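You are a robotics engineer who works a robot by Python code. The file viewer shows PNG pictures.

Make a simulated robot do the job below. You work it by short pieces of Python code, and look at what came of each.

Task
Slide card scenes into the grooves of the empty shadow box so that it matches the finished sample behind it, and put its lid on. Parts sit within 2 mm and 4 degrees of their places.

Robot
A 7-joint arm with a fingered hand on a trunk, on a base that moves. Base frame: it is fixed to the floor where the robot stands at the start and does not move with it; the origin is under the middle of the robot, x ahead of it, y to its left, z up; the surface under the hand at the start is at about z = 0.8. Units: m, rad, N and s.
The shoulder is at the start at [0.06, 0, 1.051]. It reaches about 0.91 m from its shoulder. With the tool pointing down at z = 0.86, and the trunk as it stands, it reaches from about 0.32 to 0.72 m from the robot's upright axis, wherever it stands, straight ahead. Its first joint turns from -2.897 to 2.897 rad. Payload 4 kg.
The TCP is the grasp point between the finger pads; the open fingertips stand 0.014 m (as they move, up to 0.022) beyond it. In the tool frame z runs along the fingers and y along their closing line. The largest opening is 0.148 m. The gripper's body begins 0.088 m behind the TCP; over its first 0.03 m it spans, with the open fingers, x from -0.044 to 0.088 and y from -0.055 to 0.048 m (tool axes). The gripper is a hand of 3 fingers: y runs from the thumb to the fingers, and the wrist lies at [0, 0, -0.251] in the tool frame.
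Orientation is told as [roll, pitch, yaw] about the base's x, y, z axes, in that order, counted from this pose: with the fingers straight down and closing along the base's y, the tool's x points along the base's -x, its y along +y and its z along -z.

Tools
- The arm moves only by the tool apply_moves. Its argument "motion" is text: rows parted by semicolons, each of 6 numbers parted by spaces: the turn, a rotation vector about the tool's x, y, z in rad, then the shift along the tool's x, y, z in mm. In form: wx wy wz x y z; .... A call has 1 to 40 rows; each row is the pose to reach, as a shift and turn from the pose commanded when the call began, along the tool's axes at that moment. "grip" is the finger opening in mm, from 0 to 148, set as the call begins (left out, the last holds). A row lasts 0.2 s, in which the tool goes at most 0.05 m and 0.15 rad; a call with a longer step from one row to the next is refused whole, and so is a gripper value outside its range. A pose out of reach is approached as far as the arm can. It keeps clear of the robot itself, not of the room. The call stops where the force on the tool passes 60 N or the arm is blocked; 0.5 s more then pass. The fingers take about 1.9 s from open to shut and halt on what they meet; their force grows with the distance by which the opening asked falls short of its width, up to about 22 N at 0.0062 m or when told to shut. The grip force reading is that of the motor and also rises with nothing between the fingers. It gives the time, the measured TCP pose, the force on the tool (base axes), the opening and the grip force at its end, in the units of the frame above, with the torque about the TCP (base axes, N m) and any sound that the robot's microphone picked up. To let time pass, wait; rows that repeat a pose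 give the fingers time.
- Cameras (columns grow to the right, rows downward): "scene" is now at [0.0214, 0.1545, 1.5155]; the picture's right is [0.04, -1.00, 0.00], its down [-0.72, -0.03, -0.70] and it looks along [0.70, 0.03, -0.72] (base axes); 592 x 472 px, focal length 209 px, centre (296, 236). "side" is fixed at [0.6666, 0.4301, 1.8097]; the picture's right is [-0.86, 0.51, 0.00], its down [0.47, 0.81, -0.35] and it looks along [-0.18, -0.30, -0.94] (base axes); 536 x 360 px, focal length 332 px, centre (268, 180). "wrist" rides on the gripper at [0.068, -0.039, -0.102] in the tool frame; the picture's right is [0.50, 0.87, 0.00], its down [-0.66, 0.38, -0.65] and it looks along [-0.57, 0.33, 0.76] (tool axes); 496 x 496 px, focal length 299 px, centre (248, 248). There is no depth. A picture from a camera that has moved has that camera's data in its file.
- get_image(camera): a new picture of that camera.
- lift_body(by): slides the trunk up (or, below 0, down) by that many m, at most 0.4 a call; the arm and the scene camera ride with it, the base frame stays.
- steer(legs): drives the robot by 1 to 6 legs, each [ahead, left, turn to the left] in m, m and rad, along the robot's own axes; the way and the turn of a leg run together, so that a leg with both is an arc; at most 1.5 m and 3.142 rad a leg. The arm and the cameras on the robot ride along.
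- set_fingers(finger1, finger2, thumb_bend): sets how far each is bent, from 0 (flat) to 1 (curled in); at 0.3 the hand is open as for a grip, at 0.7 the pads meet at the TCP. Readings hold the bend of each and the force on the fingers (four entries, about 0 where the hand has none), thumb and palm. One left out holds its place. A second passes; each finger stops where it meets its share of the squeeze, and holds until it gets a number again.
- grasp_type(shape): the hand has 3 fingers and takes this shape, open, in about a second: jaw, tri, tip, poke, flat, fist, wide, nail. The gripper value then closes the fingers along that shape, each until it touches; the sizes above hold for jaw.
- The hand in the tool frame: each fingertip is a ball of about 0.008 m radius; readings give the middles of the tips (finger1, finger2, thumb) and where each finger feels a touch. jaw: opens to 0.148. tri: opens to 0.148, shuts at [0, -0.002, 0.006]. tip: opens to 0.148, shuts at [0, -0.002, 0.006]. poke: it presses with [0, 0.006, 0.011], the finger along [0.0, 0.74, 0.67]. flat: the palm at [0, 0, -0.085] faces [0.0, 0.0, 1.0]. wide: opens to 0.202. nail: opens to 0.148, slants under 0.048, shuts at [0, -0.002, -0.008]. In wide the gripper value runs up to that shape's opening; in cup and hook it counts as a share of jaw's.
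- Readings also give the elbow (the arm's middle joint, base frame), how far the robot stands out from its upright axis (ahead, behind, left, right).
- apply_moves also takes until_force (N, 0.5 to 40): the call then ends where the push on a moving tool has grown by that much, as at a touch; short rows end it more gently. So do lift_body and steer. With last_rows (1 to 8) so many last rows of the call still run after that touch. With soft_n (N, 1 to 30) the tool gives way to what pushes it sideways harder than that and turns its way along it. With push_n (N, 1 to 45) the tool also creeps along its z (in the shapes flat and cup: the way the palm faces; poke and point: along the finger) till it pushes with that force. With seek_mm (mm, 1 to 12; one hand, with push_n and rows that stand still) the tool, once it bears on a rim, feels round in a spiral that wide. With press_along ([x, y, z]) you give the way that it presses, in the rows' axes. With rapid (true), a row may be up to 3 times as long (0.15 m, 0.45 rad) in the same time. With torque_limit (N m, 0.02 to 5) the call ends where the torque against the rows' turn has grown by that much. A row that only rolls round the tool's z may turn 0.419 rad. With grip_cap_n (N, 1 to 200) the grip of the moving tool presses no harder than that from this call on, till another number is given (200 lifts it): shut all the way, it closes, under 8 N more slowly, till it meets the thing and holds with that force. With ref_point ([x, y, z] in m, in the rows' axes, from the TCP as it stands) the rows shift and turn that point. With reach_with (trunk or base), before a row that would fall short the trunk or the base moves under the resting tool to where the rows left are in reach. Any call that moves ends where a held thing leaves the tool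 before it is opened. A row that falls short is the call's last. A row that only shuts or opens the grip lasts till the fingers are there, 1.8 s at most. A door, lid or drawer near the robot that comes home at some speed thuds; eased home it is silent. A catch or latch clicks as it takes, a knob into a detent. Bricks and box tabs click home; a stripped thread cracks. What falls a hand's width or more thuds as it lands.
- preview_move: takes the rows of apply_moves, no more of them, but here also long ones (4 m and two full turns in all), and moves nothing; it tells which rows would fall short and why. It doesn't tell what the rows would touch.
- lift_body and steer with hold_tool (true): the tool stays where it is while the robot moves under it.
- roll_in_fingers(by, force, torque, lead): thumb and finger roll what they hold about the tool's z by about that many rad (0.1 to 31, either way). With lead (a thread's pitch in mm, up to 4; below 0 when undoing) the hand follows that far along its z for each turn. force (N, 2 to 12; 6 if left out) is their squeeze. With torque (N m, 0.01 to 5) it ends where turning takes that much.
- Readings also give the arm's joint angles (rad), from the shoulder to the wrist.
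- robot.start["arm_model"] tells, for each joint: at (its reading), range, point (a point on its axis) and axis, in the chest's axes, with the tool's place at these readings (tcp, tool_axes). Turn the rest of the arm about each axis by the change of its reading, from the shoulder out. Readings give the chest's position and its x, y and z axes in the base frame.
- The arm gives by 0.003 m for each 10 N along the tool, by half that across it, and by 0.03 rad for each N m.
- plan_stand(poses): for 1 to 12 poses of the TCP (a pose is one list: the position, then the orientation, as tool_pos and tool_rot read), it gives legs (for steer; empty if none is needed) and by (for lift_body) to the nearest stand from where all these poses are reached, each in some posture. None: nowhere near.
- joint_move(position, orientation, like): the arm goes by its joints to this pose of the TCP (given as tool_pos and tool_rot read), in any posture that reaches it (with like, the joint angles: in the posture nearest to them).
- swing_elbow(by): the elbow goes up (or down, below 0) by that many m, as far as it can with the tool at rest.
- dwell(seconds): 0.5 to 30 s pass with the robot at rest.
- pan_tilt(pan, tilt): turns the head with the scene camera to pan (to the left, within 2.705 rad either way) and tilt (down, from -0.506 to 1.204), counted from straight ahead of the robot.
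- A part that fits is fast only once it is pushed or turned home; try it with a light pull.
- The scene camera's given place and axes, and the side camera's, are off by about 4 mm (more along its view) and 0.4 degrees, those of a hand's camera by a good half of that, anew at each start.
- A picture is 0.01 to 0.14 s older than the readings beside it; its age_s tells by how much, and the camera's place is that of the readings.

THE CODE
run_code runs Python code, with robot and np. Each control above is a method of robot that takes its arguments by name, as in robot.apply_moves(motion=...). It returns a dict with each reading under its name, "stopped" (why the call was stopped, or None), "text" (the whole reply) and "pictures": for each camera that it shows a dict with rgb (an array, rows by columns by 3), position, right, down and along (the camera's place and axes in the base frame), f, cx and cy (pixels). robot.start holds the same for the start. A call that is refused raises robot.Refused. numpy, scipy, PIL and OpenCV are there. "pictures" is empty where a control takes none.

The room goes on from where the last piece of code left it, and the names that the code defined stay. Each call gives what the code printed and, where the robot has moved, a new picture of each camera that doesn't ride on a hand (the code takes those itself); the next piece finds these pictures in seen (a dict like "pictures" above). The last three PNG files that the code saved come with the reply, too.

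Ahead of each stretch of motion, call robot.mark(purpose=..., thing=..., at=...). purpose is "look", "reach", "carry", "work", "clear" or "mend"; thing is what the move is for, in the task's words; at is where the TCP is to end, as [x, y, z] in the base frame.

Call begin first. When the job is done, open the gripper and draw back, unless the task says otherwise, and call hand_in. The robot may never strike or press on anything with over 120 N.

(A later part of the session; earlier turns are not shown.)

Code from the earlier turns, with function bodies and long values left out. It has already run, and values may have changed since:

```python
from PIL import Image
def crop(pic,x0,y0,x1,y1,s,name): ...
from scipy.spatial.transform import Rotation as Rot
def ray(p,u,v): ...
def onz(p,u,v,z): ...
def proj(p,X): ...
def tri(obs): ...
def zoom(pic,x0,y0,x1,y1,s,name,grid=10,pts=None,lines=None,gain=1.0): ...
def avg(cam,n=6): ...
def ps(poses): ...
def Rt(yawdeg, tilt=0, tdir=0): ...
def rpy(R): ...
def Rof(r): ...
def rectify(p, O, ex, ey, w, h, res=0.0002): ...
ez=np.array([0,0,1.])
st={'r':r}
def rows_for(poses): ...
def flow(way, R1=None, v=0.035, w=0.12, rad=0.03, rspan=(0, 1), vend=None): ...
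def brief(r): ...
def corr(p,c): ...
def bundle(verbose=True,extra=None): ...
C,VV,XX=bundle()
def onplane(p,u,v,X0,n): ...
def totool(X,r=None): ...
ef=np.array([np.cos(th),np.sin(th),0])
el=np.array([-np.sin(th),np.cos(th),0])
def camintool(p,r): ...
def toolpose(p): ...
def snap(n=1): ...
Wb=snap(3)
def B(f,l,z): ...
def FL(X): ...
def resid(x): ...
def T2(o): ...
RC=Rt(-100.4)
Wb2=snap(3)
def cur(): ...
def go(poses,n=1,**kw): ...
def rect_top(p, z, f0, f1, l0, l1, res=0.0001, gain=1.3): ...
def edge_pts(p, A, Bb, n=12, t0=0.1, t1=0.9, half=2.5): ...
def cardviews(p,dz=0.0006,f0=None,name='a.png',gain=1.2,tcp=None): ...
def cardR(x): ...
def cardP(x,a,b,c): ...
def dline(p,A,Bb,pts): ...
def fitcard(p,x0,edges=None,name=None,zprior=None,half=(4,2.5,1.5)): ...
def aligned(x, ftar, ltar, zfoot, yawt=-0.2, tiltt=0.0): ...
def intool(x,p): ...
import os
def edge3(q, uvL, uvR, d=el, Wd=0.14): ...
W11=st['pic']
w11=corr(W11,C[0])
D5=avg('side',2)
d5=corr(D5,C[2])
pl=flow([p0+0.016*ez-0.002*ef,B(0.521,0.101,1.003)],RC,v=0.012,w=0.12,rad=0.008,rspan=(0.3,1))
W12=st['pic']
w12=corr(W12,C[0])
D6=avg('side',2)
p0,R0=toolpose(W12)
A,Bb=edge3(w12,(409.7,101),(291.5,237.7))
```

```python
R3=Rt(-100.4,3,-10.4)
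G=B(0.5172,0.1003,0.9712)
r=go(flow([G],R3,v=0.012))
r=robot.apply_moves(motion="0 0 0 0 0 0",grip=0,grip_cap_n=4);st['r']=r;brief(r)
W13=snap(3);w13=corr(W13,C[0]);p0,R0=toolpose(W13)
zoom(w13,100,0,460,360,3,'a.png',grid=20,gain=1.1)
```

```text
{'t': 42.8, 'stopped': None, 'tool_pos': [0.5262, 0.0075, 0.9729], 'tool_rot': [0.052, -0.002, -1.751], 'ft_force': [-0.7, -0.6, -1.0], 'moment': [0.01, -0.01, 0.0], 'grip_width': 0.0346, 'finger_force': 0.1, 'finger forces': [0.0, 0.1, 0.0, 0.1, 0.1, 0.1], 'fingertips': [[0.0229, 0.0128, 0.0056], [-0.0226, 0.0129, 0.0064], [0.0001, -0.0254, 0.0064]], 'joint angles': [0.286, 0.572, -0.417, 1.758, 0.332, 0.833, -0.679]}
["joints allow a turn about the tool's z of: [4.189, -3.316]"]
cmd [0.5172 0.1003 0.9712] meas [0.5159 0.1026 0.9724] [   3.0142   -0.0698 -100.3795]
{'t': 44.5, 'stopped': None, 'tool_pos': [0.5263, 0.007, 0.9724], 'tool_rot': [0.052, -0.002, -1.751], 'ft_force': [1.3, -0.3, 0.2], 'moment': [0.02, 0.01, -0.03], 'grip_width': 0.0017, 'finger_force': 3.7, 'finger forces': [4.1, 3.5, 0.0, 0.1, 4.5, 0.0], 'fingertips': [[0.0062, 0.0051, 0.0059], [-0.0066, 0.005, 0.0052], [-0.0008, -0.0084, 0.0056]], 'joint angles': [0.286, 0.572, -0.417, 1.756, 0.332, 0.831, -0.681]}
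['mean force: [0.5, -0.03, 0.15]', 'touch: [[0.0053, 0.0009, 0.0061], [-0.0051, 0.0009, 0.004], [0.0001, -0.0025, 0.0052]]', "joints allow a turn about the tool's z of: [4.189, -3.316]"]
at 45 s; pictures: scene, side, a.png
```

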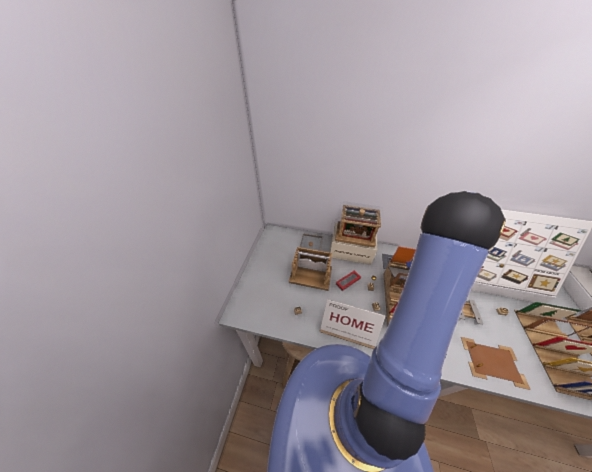

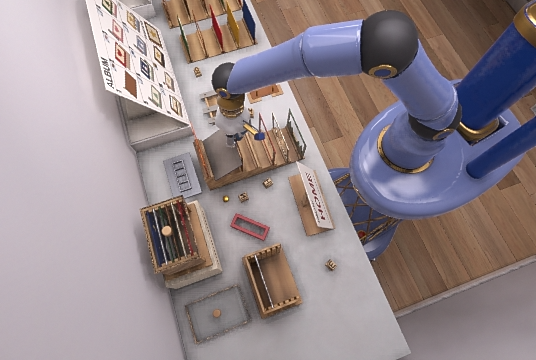

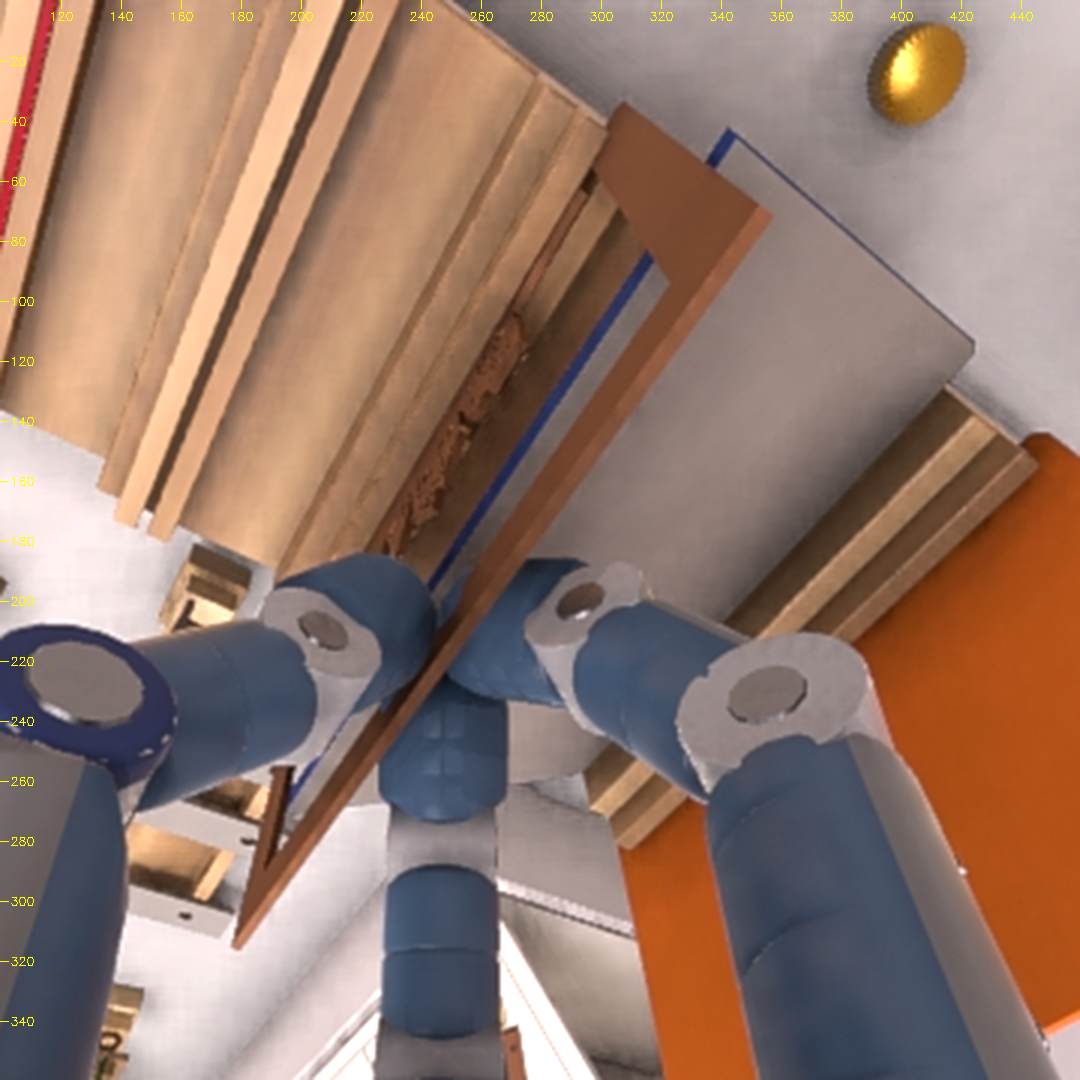

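```python
def depth(p,uvL,uvR):
    q=corr(p,C[0]);p0,R0=toolpose(p);A,Bb=edge3(q,uvL,uvR,d=R0[:,0]);return R0.T@((A+Bb)/2-p0)*1000
print('blue',depth(Wb,(356.3,67.5),(178.5,316.5)),'white',depth(Wb2,(358.7,67),(179.3,318.5)))
zoom(W13,335,45,375,85,12,'a.png');zoom(W13,160,290,200,330,12,'b.png')
Image.fromarray(np.hstack([np.array(Image.open(n)) for n in ('a.png','b.png')])).save('c.png');os.remove('a.png');os.remove('b.png')
print('brown',depth(W13,(357.2,71),(179.3,316.3)))
```

```text
blue [-1.0909 -1.9056 -0.5423] white [-0.6592 -1.5928 -1.862 ]
brown [-1.6245 -1.0996  0.0409]
at 45 s; pictures: c.png
```

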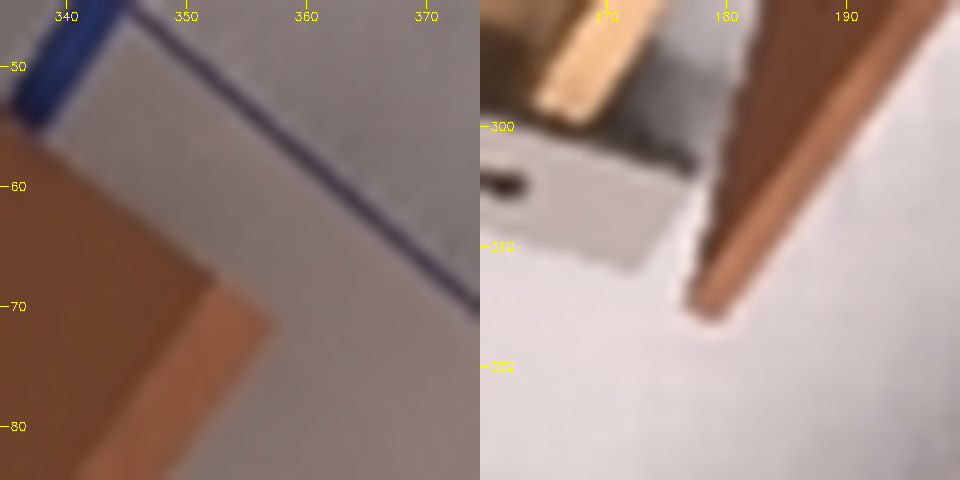

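```python
p0,R0=cur()
robot.mark(purpose="mend",thing="brown card scene",at=(p0+0.002*R0[:,2]).tolist())
r=go([(p0,R0),(p0+0.001*R0[:,2],R0),(p0+0.0021*R0[:,2],R0)],grip=11)
r=robot.apply_moves(motion="0 0 0 0 0 0",grip=0,grip_cap_n=3);st['r']=r;brief(r)
W14=snap(3)
zoom(W14,335,45,375,85,12,'a.png');zoom(W14,160,290,200,330,12,'b.png')
Image.fromarray(np.hstack([np.array(Image.open(n)) for n in ('a.png','b.png')])).save('c.png');os.remove('b.png')
zoom(W14,100,0,460,360,3,'a.png',grid=20,gain=1.1)
```

```text
{'t': 46.3, 'stopped': None, 'tool_pos': [0.5267, 0.0064, 0.9696], 'tool_rot': [0.052, 0.0, -1.751], 'ft_force': [-0.2, 0.0, 0.2], 'moment': [-0.05, 0.01, 0.04], 'grip_width': 0.0097, 'finger_force': 0.0, 'finger forces': [0.0, 0.1, 0.0, 0.0, 0.0, 0.0], 'fingertips': [[0.0115, 0.0088, 0.005], [-0.0089, 0.0071, 0.0051], [-0.0002, -0.0135, 0.0063]], 'joint angles': [0.291, 0.578, -0.414, 1.756, 0.335, 0.827, -0.682]}
["joints allow a turn about the tool's z of: [4.189, -3.316]"]
cmd [0.5173 0.1003 0.9691] meas [0.5171 0.1013 0.9696] [   2.9408   -0.1025 -100.3697]
{'t': 47.9, 'stopped': None, 'tool_pos': [0.5261, 0.0063, 0.9701], 'tool_rot': [0.052, -0.002, -1.751], 'ft_force': [-0.2, -0.1, 0.0], 'moment': [-0.03, 0.01, 0.0], 'grip_width': 0.0001, 'finger_force': 3.3, 'finger forces': [0.0, 0.1, 0.0, 0.0, 0.0, 0.0], 'fingertips': [[0.0062, 0.0036, 0.0062], [-0.0061, 0.0044, 0.0063], [0.0011, -0.006, 0.0068]], 'joint angles': [0.29, 0.578, -0.415, 1.754, 0.333, 0.829, -0.682]}
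['mean force: [0.65, -0.23, 0.02]', "joints allow a turn about the tool's z of: [4.189, -3.316]"]
at 48 s; pictures: scene, side, c.png, a.png
```

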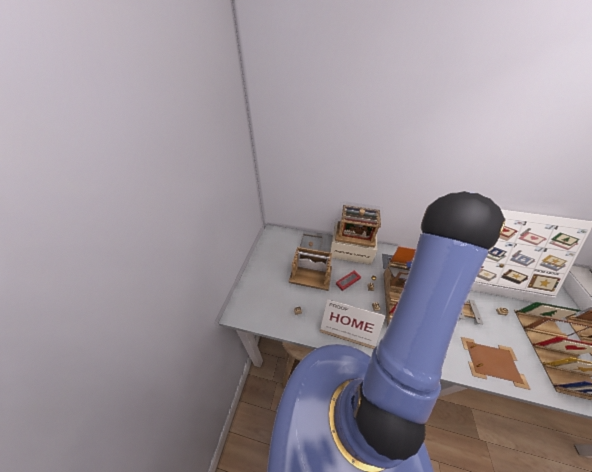

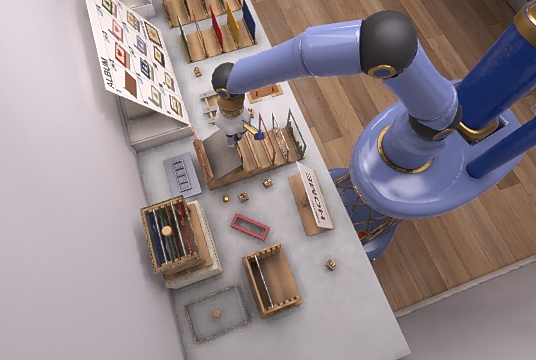

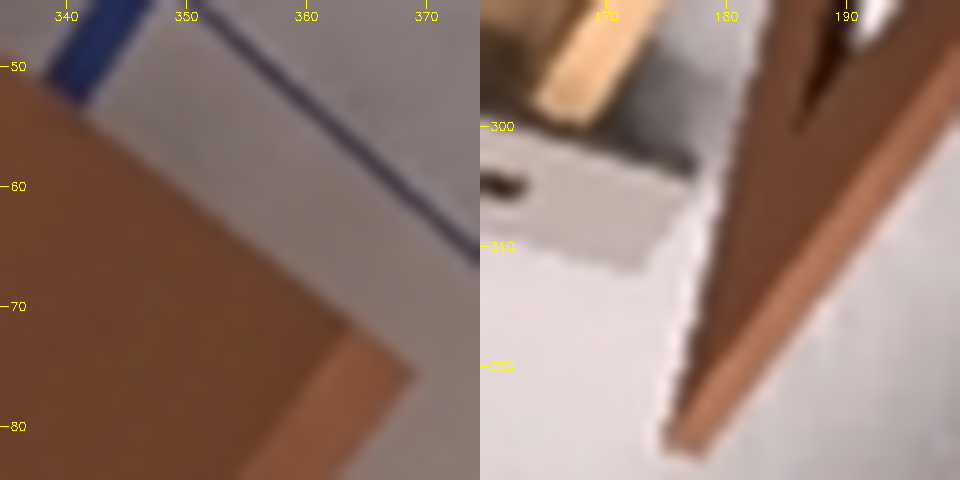

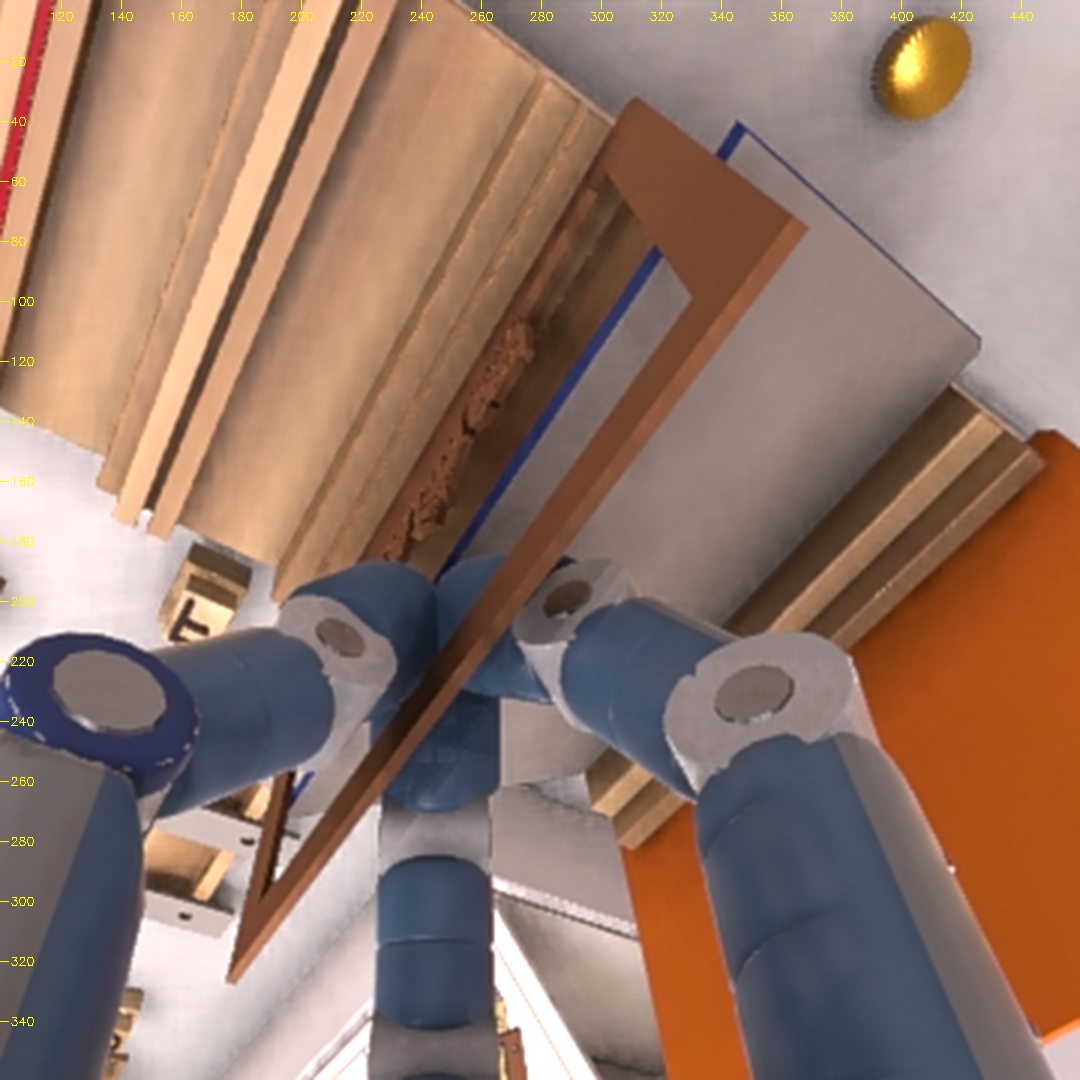

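```python
print('brown now',depth(W14,(369.2,75.7),(178,328)))
q=corr(W14,C[0]);p0,R0=toolpose(W14);t=depth(W14,(369.2,75.7),(178,328))/1000
Xf=p0+R0@(t+[0,-0.002,0])
print('window corner L',R0.T@(onplane(q,330.5,99,Xf,R0[:,1])-p0)*1000,'R',R0.T@(onplane(q,186.3,301,Xf+0.002*R0[:,1],R0[:,1])-p0)*1000, 'front top L',R0.T@(onplane(q,363.7,71.5,Xf,R0[:,1])-p0)*1000)
print('by width',depth(W14,(330.5,99),(186.3,301)))
```

```text
brown now [-0.8332 -0.5865 -8.0342]
window corner L [58.4759 -2.5866 -0.6154] R [-67.0229  -0.5866   8.2886] front top L [69.1305 -2.5866 -9.7708]
by width [-13.6006   4.6228  21.5812]
at 48 s; pictures: none, as the robot has not moved
```

```python
p0,R0=cur()
r=go([(p0,R0),(p0,R0),(p0-0.0015*R0[:,2],R0),(p0-0.003*R0[:,2],R0)],grip=12)
Wt=st['pic']
zoom(Wt,100,0,460,360,3,'a.png',grid=20,gain=1.1)
zoom(Wt,335,45,375,85,12,'d.png');zoom(Wt,160,290,200,330,12,'b.png')
Image.fromarray(np.hstack([np.array(Image.open(n)) for n in ('d.png','b.png')])).save('c.png');os.remove('b.png');os.remove('d.png')
```

```text
{'t': 50.3, 'stopped': None, 'tool_pos': [0.5279, 0.0055, 0.9725], 'tool_rot': [0.052, -0.002, -1.751], 'ft_force': [-0.6, -1.0, -0.4], 'moment': [0.0, 0.04, 0.0], 'grip_width': 0.0116, 'finger_force': 0.0, 'finger forces': [0.0, 0.0, 0.0, 0.1, 0.1, 0.1], 'fingertips': [[0.0117, 0.0071, 0.0053], [-0.0121, 0.0077, 0.0069], [0.0, -0.0143, 0.0064]], 'joint angles': [0.29, 0.574, -0.415, 1.752, 0.332, 0.834, -0.681]}
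["joints allow a turn about the tool's z of: [4.189, -3.316]"]
cmd [0.5172 0.1003 0.9721] meas [0.5172 0.1008 0.9726] [   2.9944    0.0345 -100.2825]
at 50 s; pictures: scene, side, a.png, c.png
```

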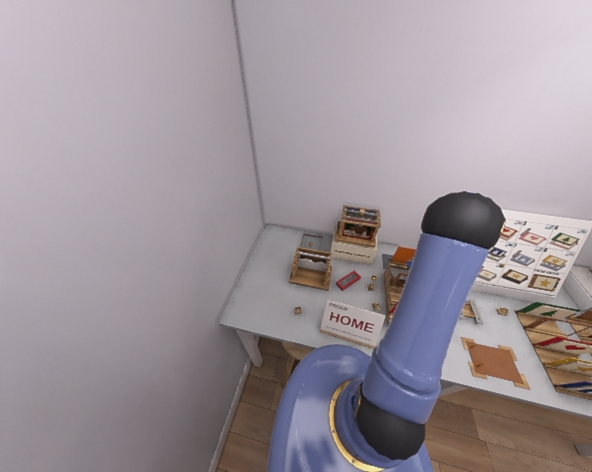

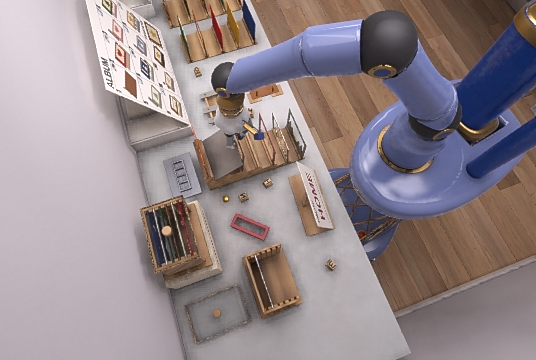

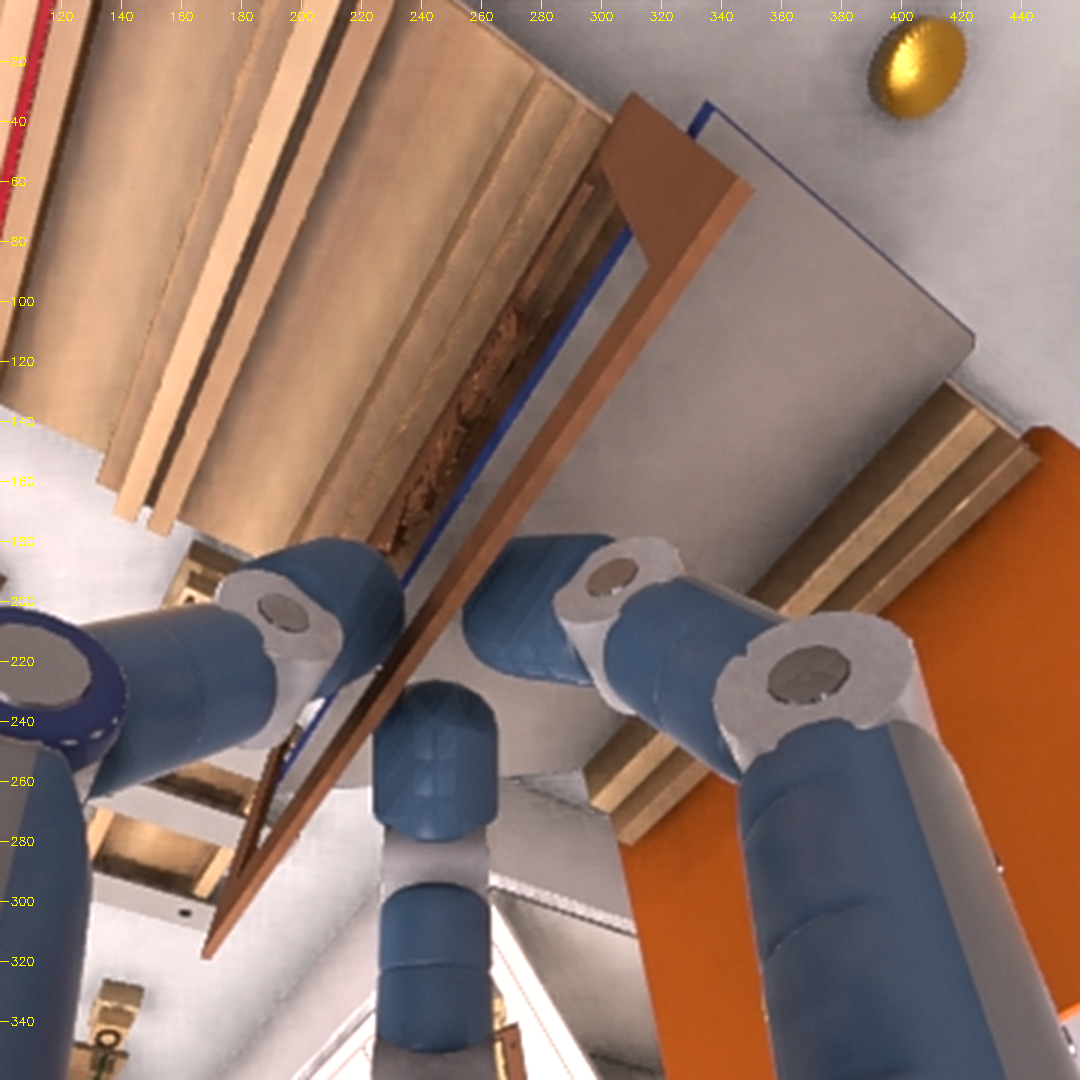

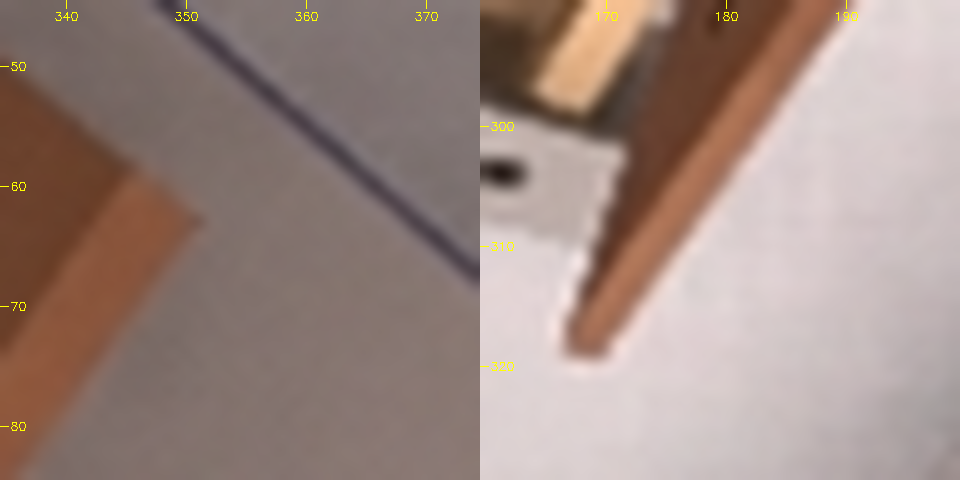

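```python
d=depth(Wt,(351.5,62.7),(169.7,319.5));print(d)
A,Bb=edge3(corr(Wt,C[0]),(351.5,62.7),(169.7,319.5));print(FL(A),FL(Bb))
```

```text
[-0.9196 -5.8713 -4.4183]
[0.5107 0.1699 0.9769] [0.5094 0.0299 0.9764]
at 50 s; pictures: none, as the robot has not moved
```

```python
p0,R0=cur()
r=go([(p0,R0)],grip=32,n=3)
Wt=st['pic']
zoom(Wt,100,0,460,360,3,'a.png',grid=20,gain=1.1)
zoom(Wt,310,35,370,85,10,'d.png');zoom(Wt,145,285,205,335,10,'b.png')
Image.fromarray(np.hstack([np.array(Image.open(n)) for n in ('d.png','b.png')])).save('c.png');os.remove('b.png');os.remove('d.png')
```

```text
{'t': 51.1, 'stopped': None, 'tool_pos': [0.5279, 0.0055, 0.9726], 'tool_rot': [0.052, -0.002, -1.751], 'ft_force': [0.3, -0.3, -0.1], 'moment': [0.0, -0.02, 0.04], 'grip_width': 0.031, 'finger_force': 0.0, 'finger forces': [0.0, 0.1, 0.1, 0.0, 0.1, 0.1], 'fingertips': [[0.0194, 0.0112, 0.0057], [-0.0207, 0.0126, 0.0059], [-0.0006, -0.024, 0.0068]], 'joint angles': [0.29, 0.574, -0.415, 1.752, 0.332, 0.834, -0.681]}
['mean force: [-0.03, 0.01, -0.28]', "joints allow a turn about the tool's z of: [4.189, -3.316]"]
cmd [0.5172 0.1003 0.9721] meas [0.5172 0.1008 0.9726] [   3.0021    0.0259 -100.2828]
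at 51 s; pictures: scene, side, a.png, c.png
```

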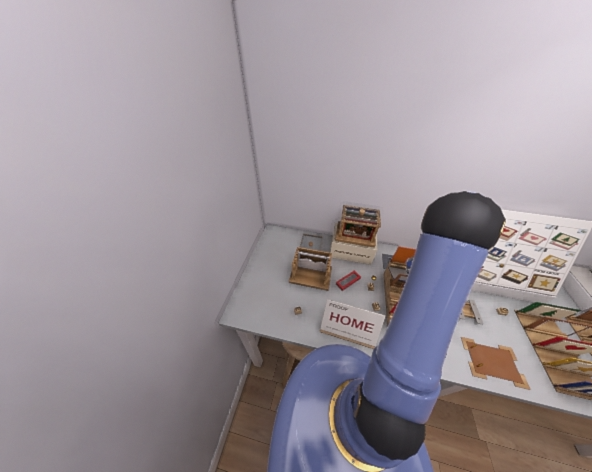

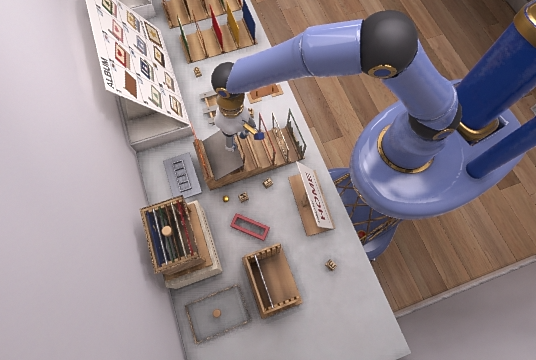

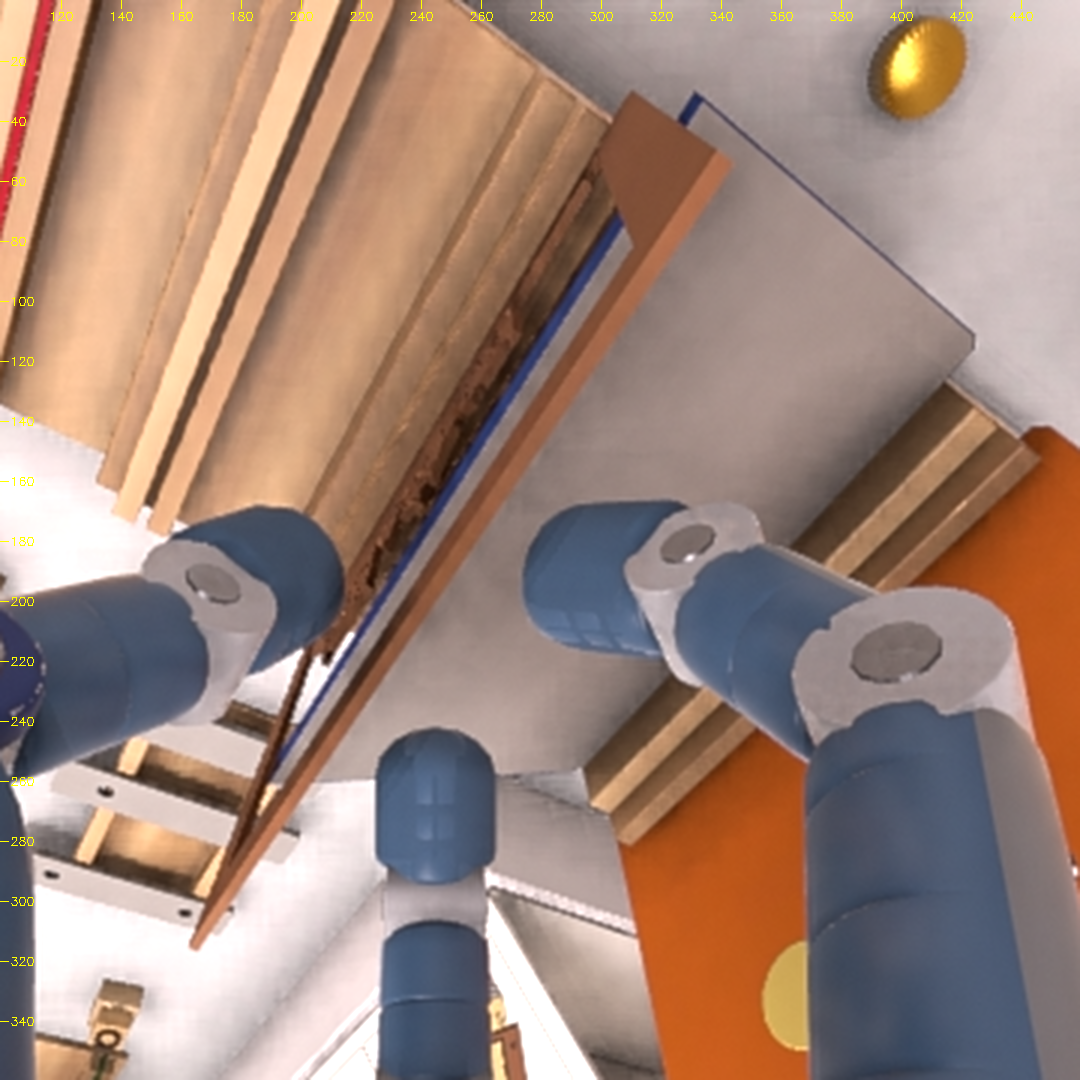

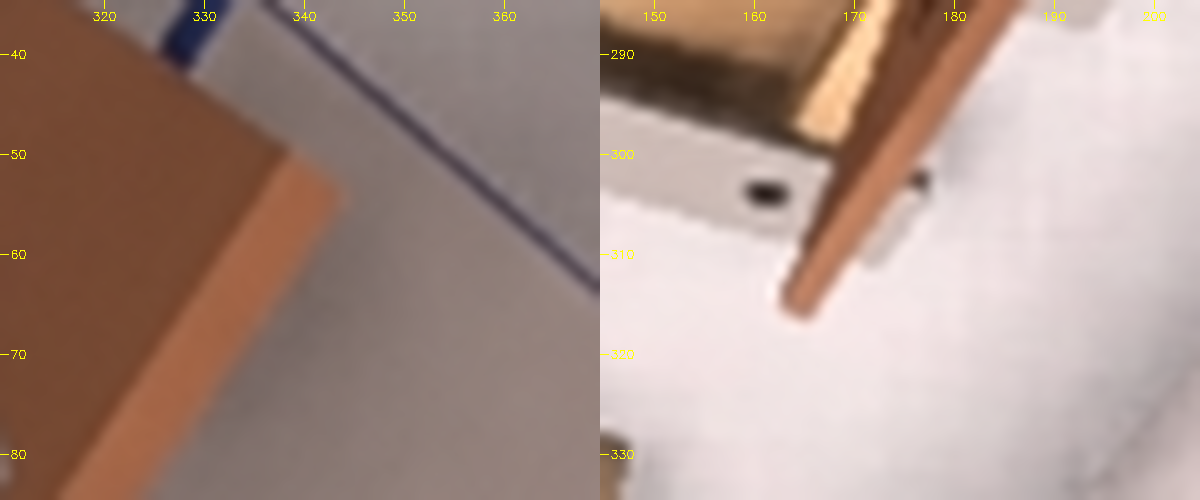

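```python
d=depth(Wt,(344.2,54),(165.5,316.8));print(d)
p0,R0=cur()
topc=p0+R0@(d/1000+[0,-0.001,0]);print(FL(topc))
R9=Rt(-100.4,9,-10.4)
G=topc-R9@np.array([0,-0.0012,0.0004]);print(FL(G))
r=go(flow([G],R9,v=0.006,w=0.05))
Wt2=st['pic']
zoom(Wt2,100,0,460,360,3,'a.png',grid=20,gain=1.1)
zoom(Wt2,335,45,375,85,12,'d.png');zoom(Wt2,160,290,200,330,12,'b.png')
Image.fromarray(np.hstack([np.array(Image.open(n)) for n in ('d.png','b.png')])).save('c.png');os.remove('b.png');os.remove('d.png')
```

```text
[-0.3713 -8.708  -3.8907]
[0.5073 0.0999 0.9755]
[0.5084 0.0999 0.9761]
{'t': 52.2, 'stopped': None, 'tool_pos': [0.5194, 0.0076, 0.9755], 'tool_rot': [0.155, -0.001, -1.751], 'ft_force': [-0.2, -0.5, -0.4], 'moment': [0.02, 0.02, -0.03], 'grip_width': 0.0315, 'finger_force': 0.0, 'finger forces': [0.0, 0.0, 0.0, 0.0, 0.0, 0.0], 'fingertips': [[0.0207, 0.0124, 0.005], [-0.0207, 0.0126, 0.0059], [-0.0006, -0.024, 0.0068]], 'joint angles': [0.33, 0.49, -0.384, 1.876, 0.389, 0.703, -0.766]}
["joints allow a turn about the tool's z of: [4.363, -3.491]"]
cmd [0.5084 0.0999 0.9761] meas [0.5088 0.1009 0.9764] [   8.7797    0.0343 -100.2717]
at 52 s; pictures: scene, side, a.png, c.png
```

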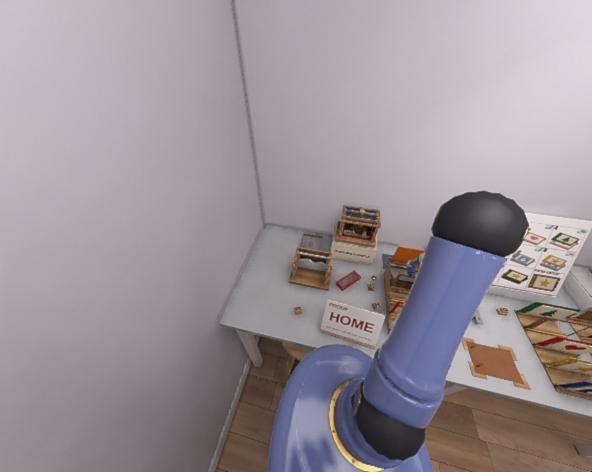

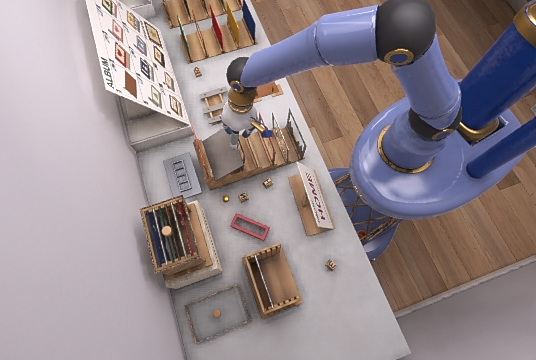

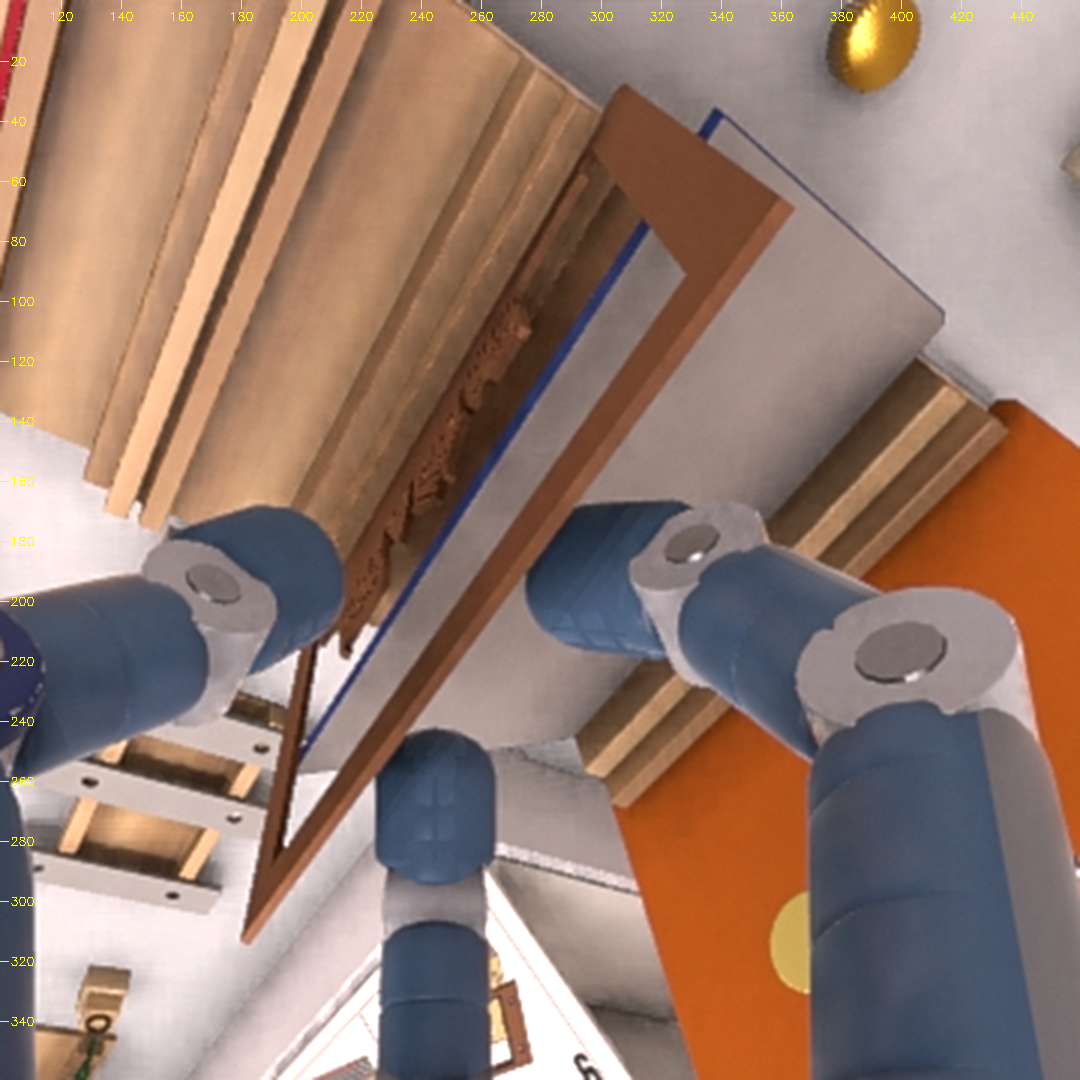

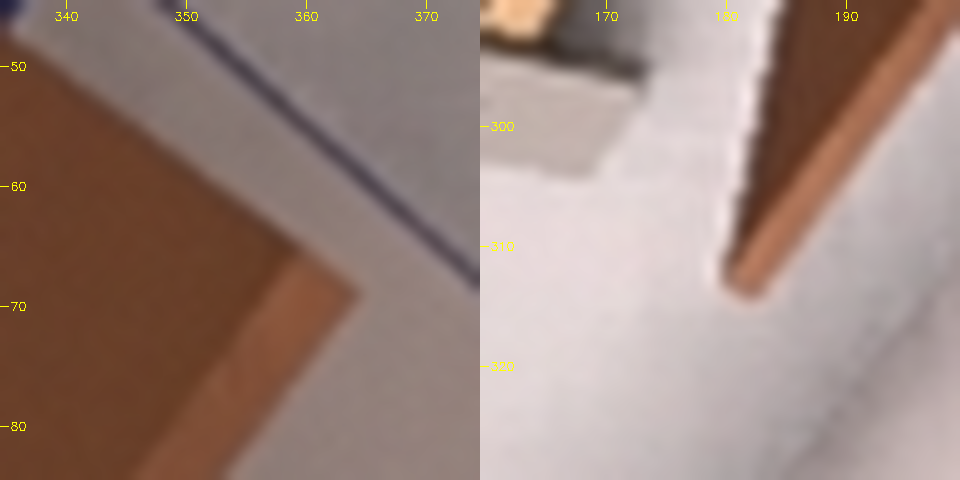

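```python
print(depth(Wt2,(364.5,69),(182.7,314.7)))
r=robot.apply_moves(motion="0 0 0 0 0 0",grip=0,grip_cap_n=3);st['r']=r;brief(r)
W14=snap(3)
zoom(W14,335,45,375,85,12,'a.png');zoom(W14,160,290,200,330,12,'b.png')
Image.fromarray(np.hstack([np.array(Image.open(n)) for n in ('a.png','b.png')])).save('c.png');os.remove('b.png')
zoom(W14,100,0,460,360,3,'a.png',grid=20,gain=1.1)
```

```text
[-0.1423  0.4104  0.5917]
{'t': 54.0, 'stopped': None, 'tool_pos': [0.5197, 0.0071, 0.9753], 'tool_rot': [0.152, -0.001, -1.751], 'ft_force': [1.1, -1.3, -0.2], 'moment': [-0.02, 0.02, 0.03], 'grip_width': 0.0004, 'finger_force': 3.6, 'finger forces': [3.4, 2.5, 0.1, 0.0, 4.2, 0.0], 'fingertips': [[0.0072, 0.0054, 0.0066], [-0.0083, 0.006, 0.0055], [0.0, -0.0088, 0.006]], 'joint angles': [0.33, 0.492, -0.384, 1.874, 0.389, 0.703, -0.764]}
['mean force: [0.19, -0.06, -0.13]', 'touch: [[0.0057, -0.0003, 0.0057], [-0.0058, 0.0, 0.006], [0.0004, -0.003, 0.0056]]', "joints allow a turn about the tool's z of: [4.363, -3.491]"]
at 54 s; pictures: scene, side, c.png, a.png
```

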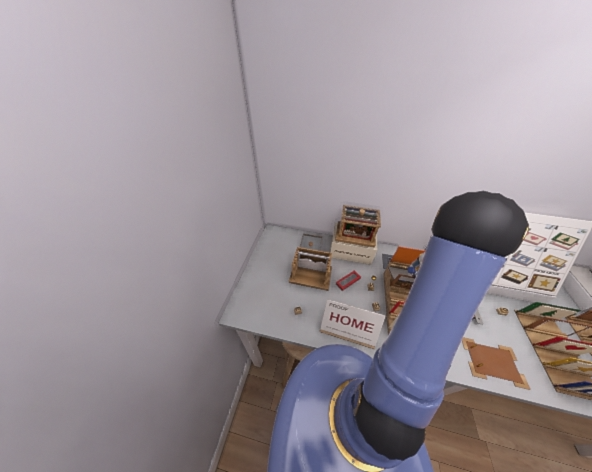

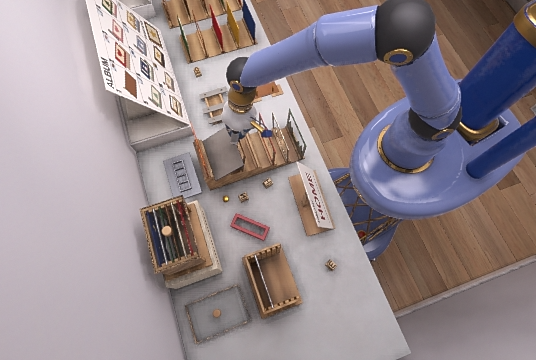

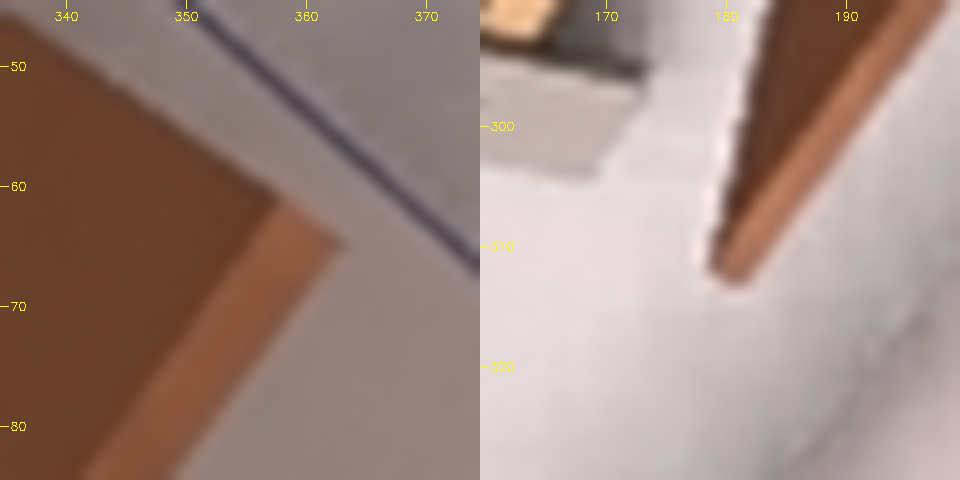

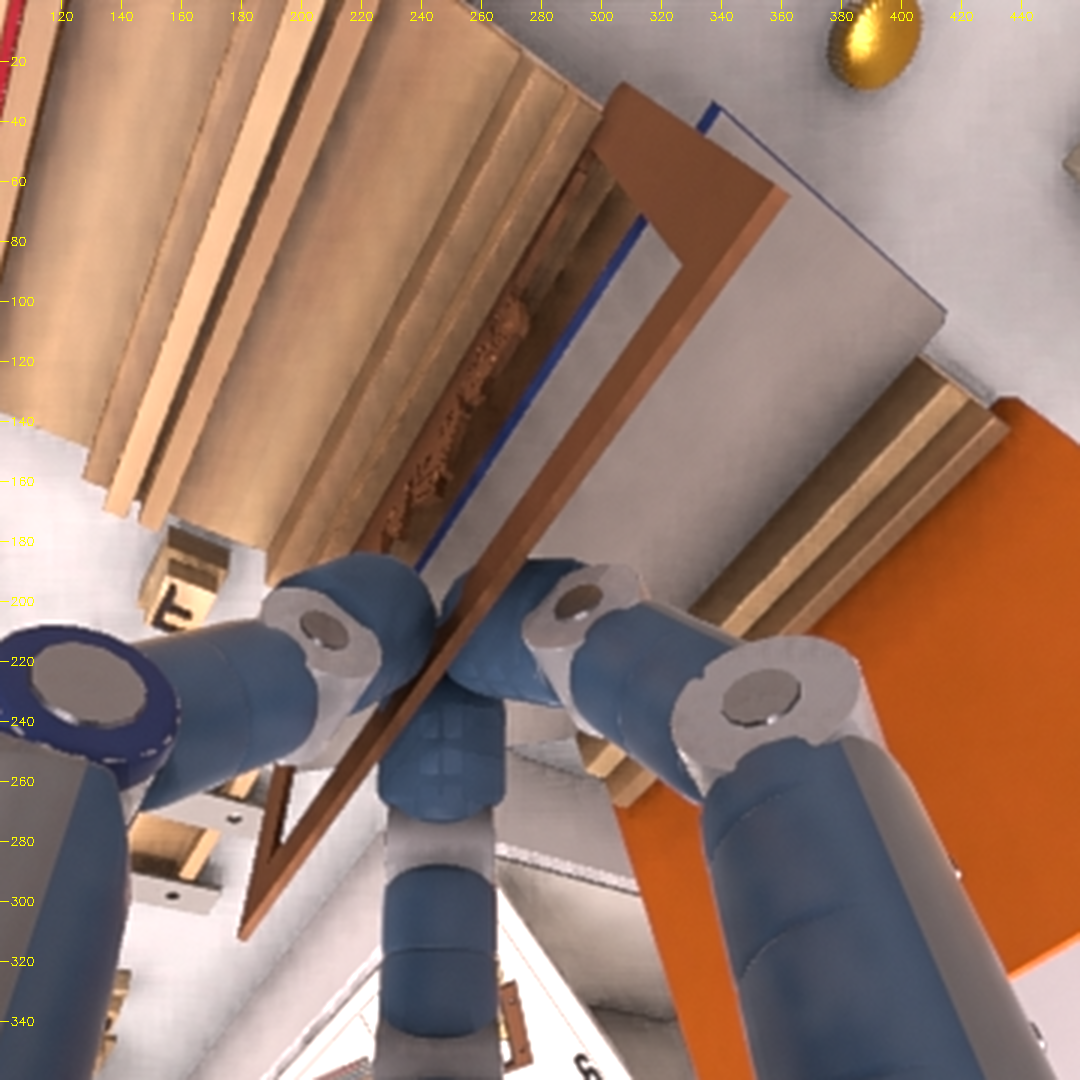

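```python
p0,R0=cur();Pv=B(0.521,0.1,0.8785)
robot.mark(purpose="carry",thing="brown card scene",at=B(0.543,0.4916,0.926).tolist())
pl=[]
for k in range(1,6):
    dR=Rot.from_rotvec(-el*np.radians(k)).as_matrix()
    pl.append((Pv+dR@(p0-Pv-0.0017*k*R0[:,2]),dR@R0))
pe,Re=pl[-1]
pl+=[(pe-0.002*k*ef+0.001*k*ez,Re) for k in range(1,5)]
print(FL(Re[:,2]),FL(pl[-1][0]))
r=go(pl,n=3)
W15=st['pic'];zoom(W15,100,0,460,360,3,'a.png',grid=20,gain=1.1)
D7=avg('side',2);zoom(D7,185,100,285,195,9,'b.png')
```

```text
[ 0.2419 -0.     -0.9703] [0.4899 0.0999 0.9868]
{'t': 56.1, 'stopped': None, 'tool_pos': [0.5051, 0.0086, 0.9837], 'tool_rot': [0.246, -0.003, -1.753], 'ft_force': [15.4, -4.1, -5.1], 'moment': [0.02, -0.03, 0.01], 'grip_width': 0.0, 'finger_force': 3.2, 'finger forces': [7.6, 6.8, 0.0, 0.0, 0.0, 0.1], 'fingertips': [[0.0066, 0.0111, 0.0081], [-0.0095, 0.0121, 0.0074], [0.0001, -0.0035, 0.0035]], 'joint angles': [0.391, 0.396, -0.342, 2.004, 0.459, 0.588, -0.874]}
['touch: [[0.0071, 0.0062, 0.007], [-0.0092, 0.0064, 0.0079], -]', "joints allow a turn about the tool's z of: [4.363, -3.491]"]
cmd [0.4899 0.0999 0.9868] meas [0.4957 0.0995 0.9839] [  14.2209   -0.1026 -100.3486]
side noise 1.115758314562512
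at 56 s; pictures: scene, side, a.png, b.png
```

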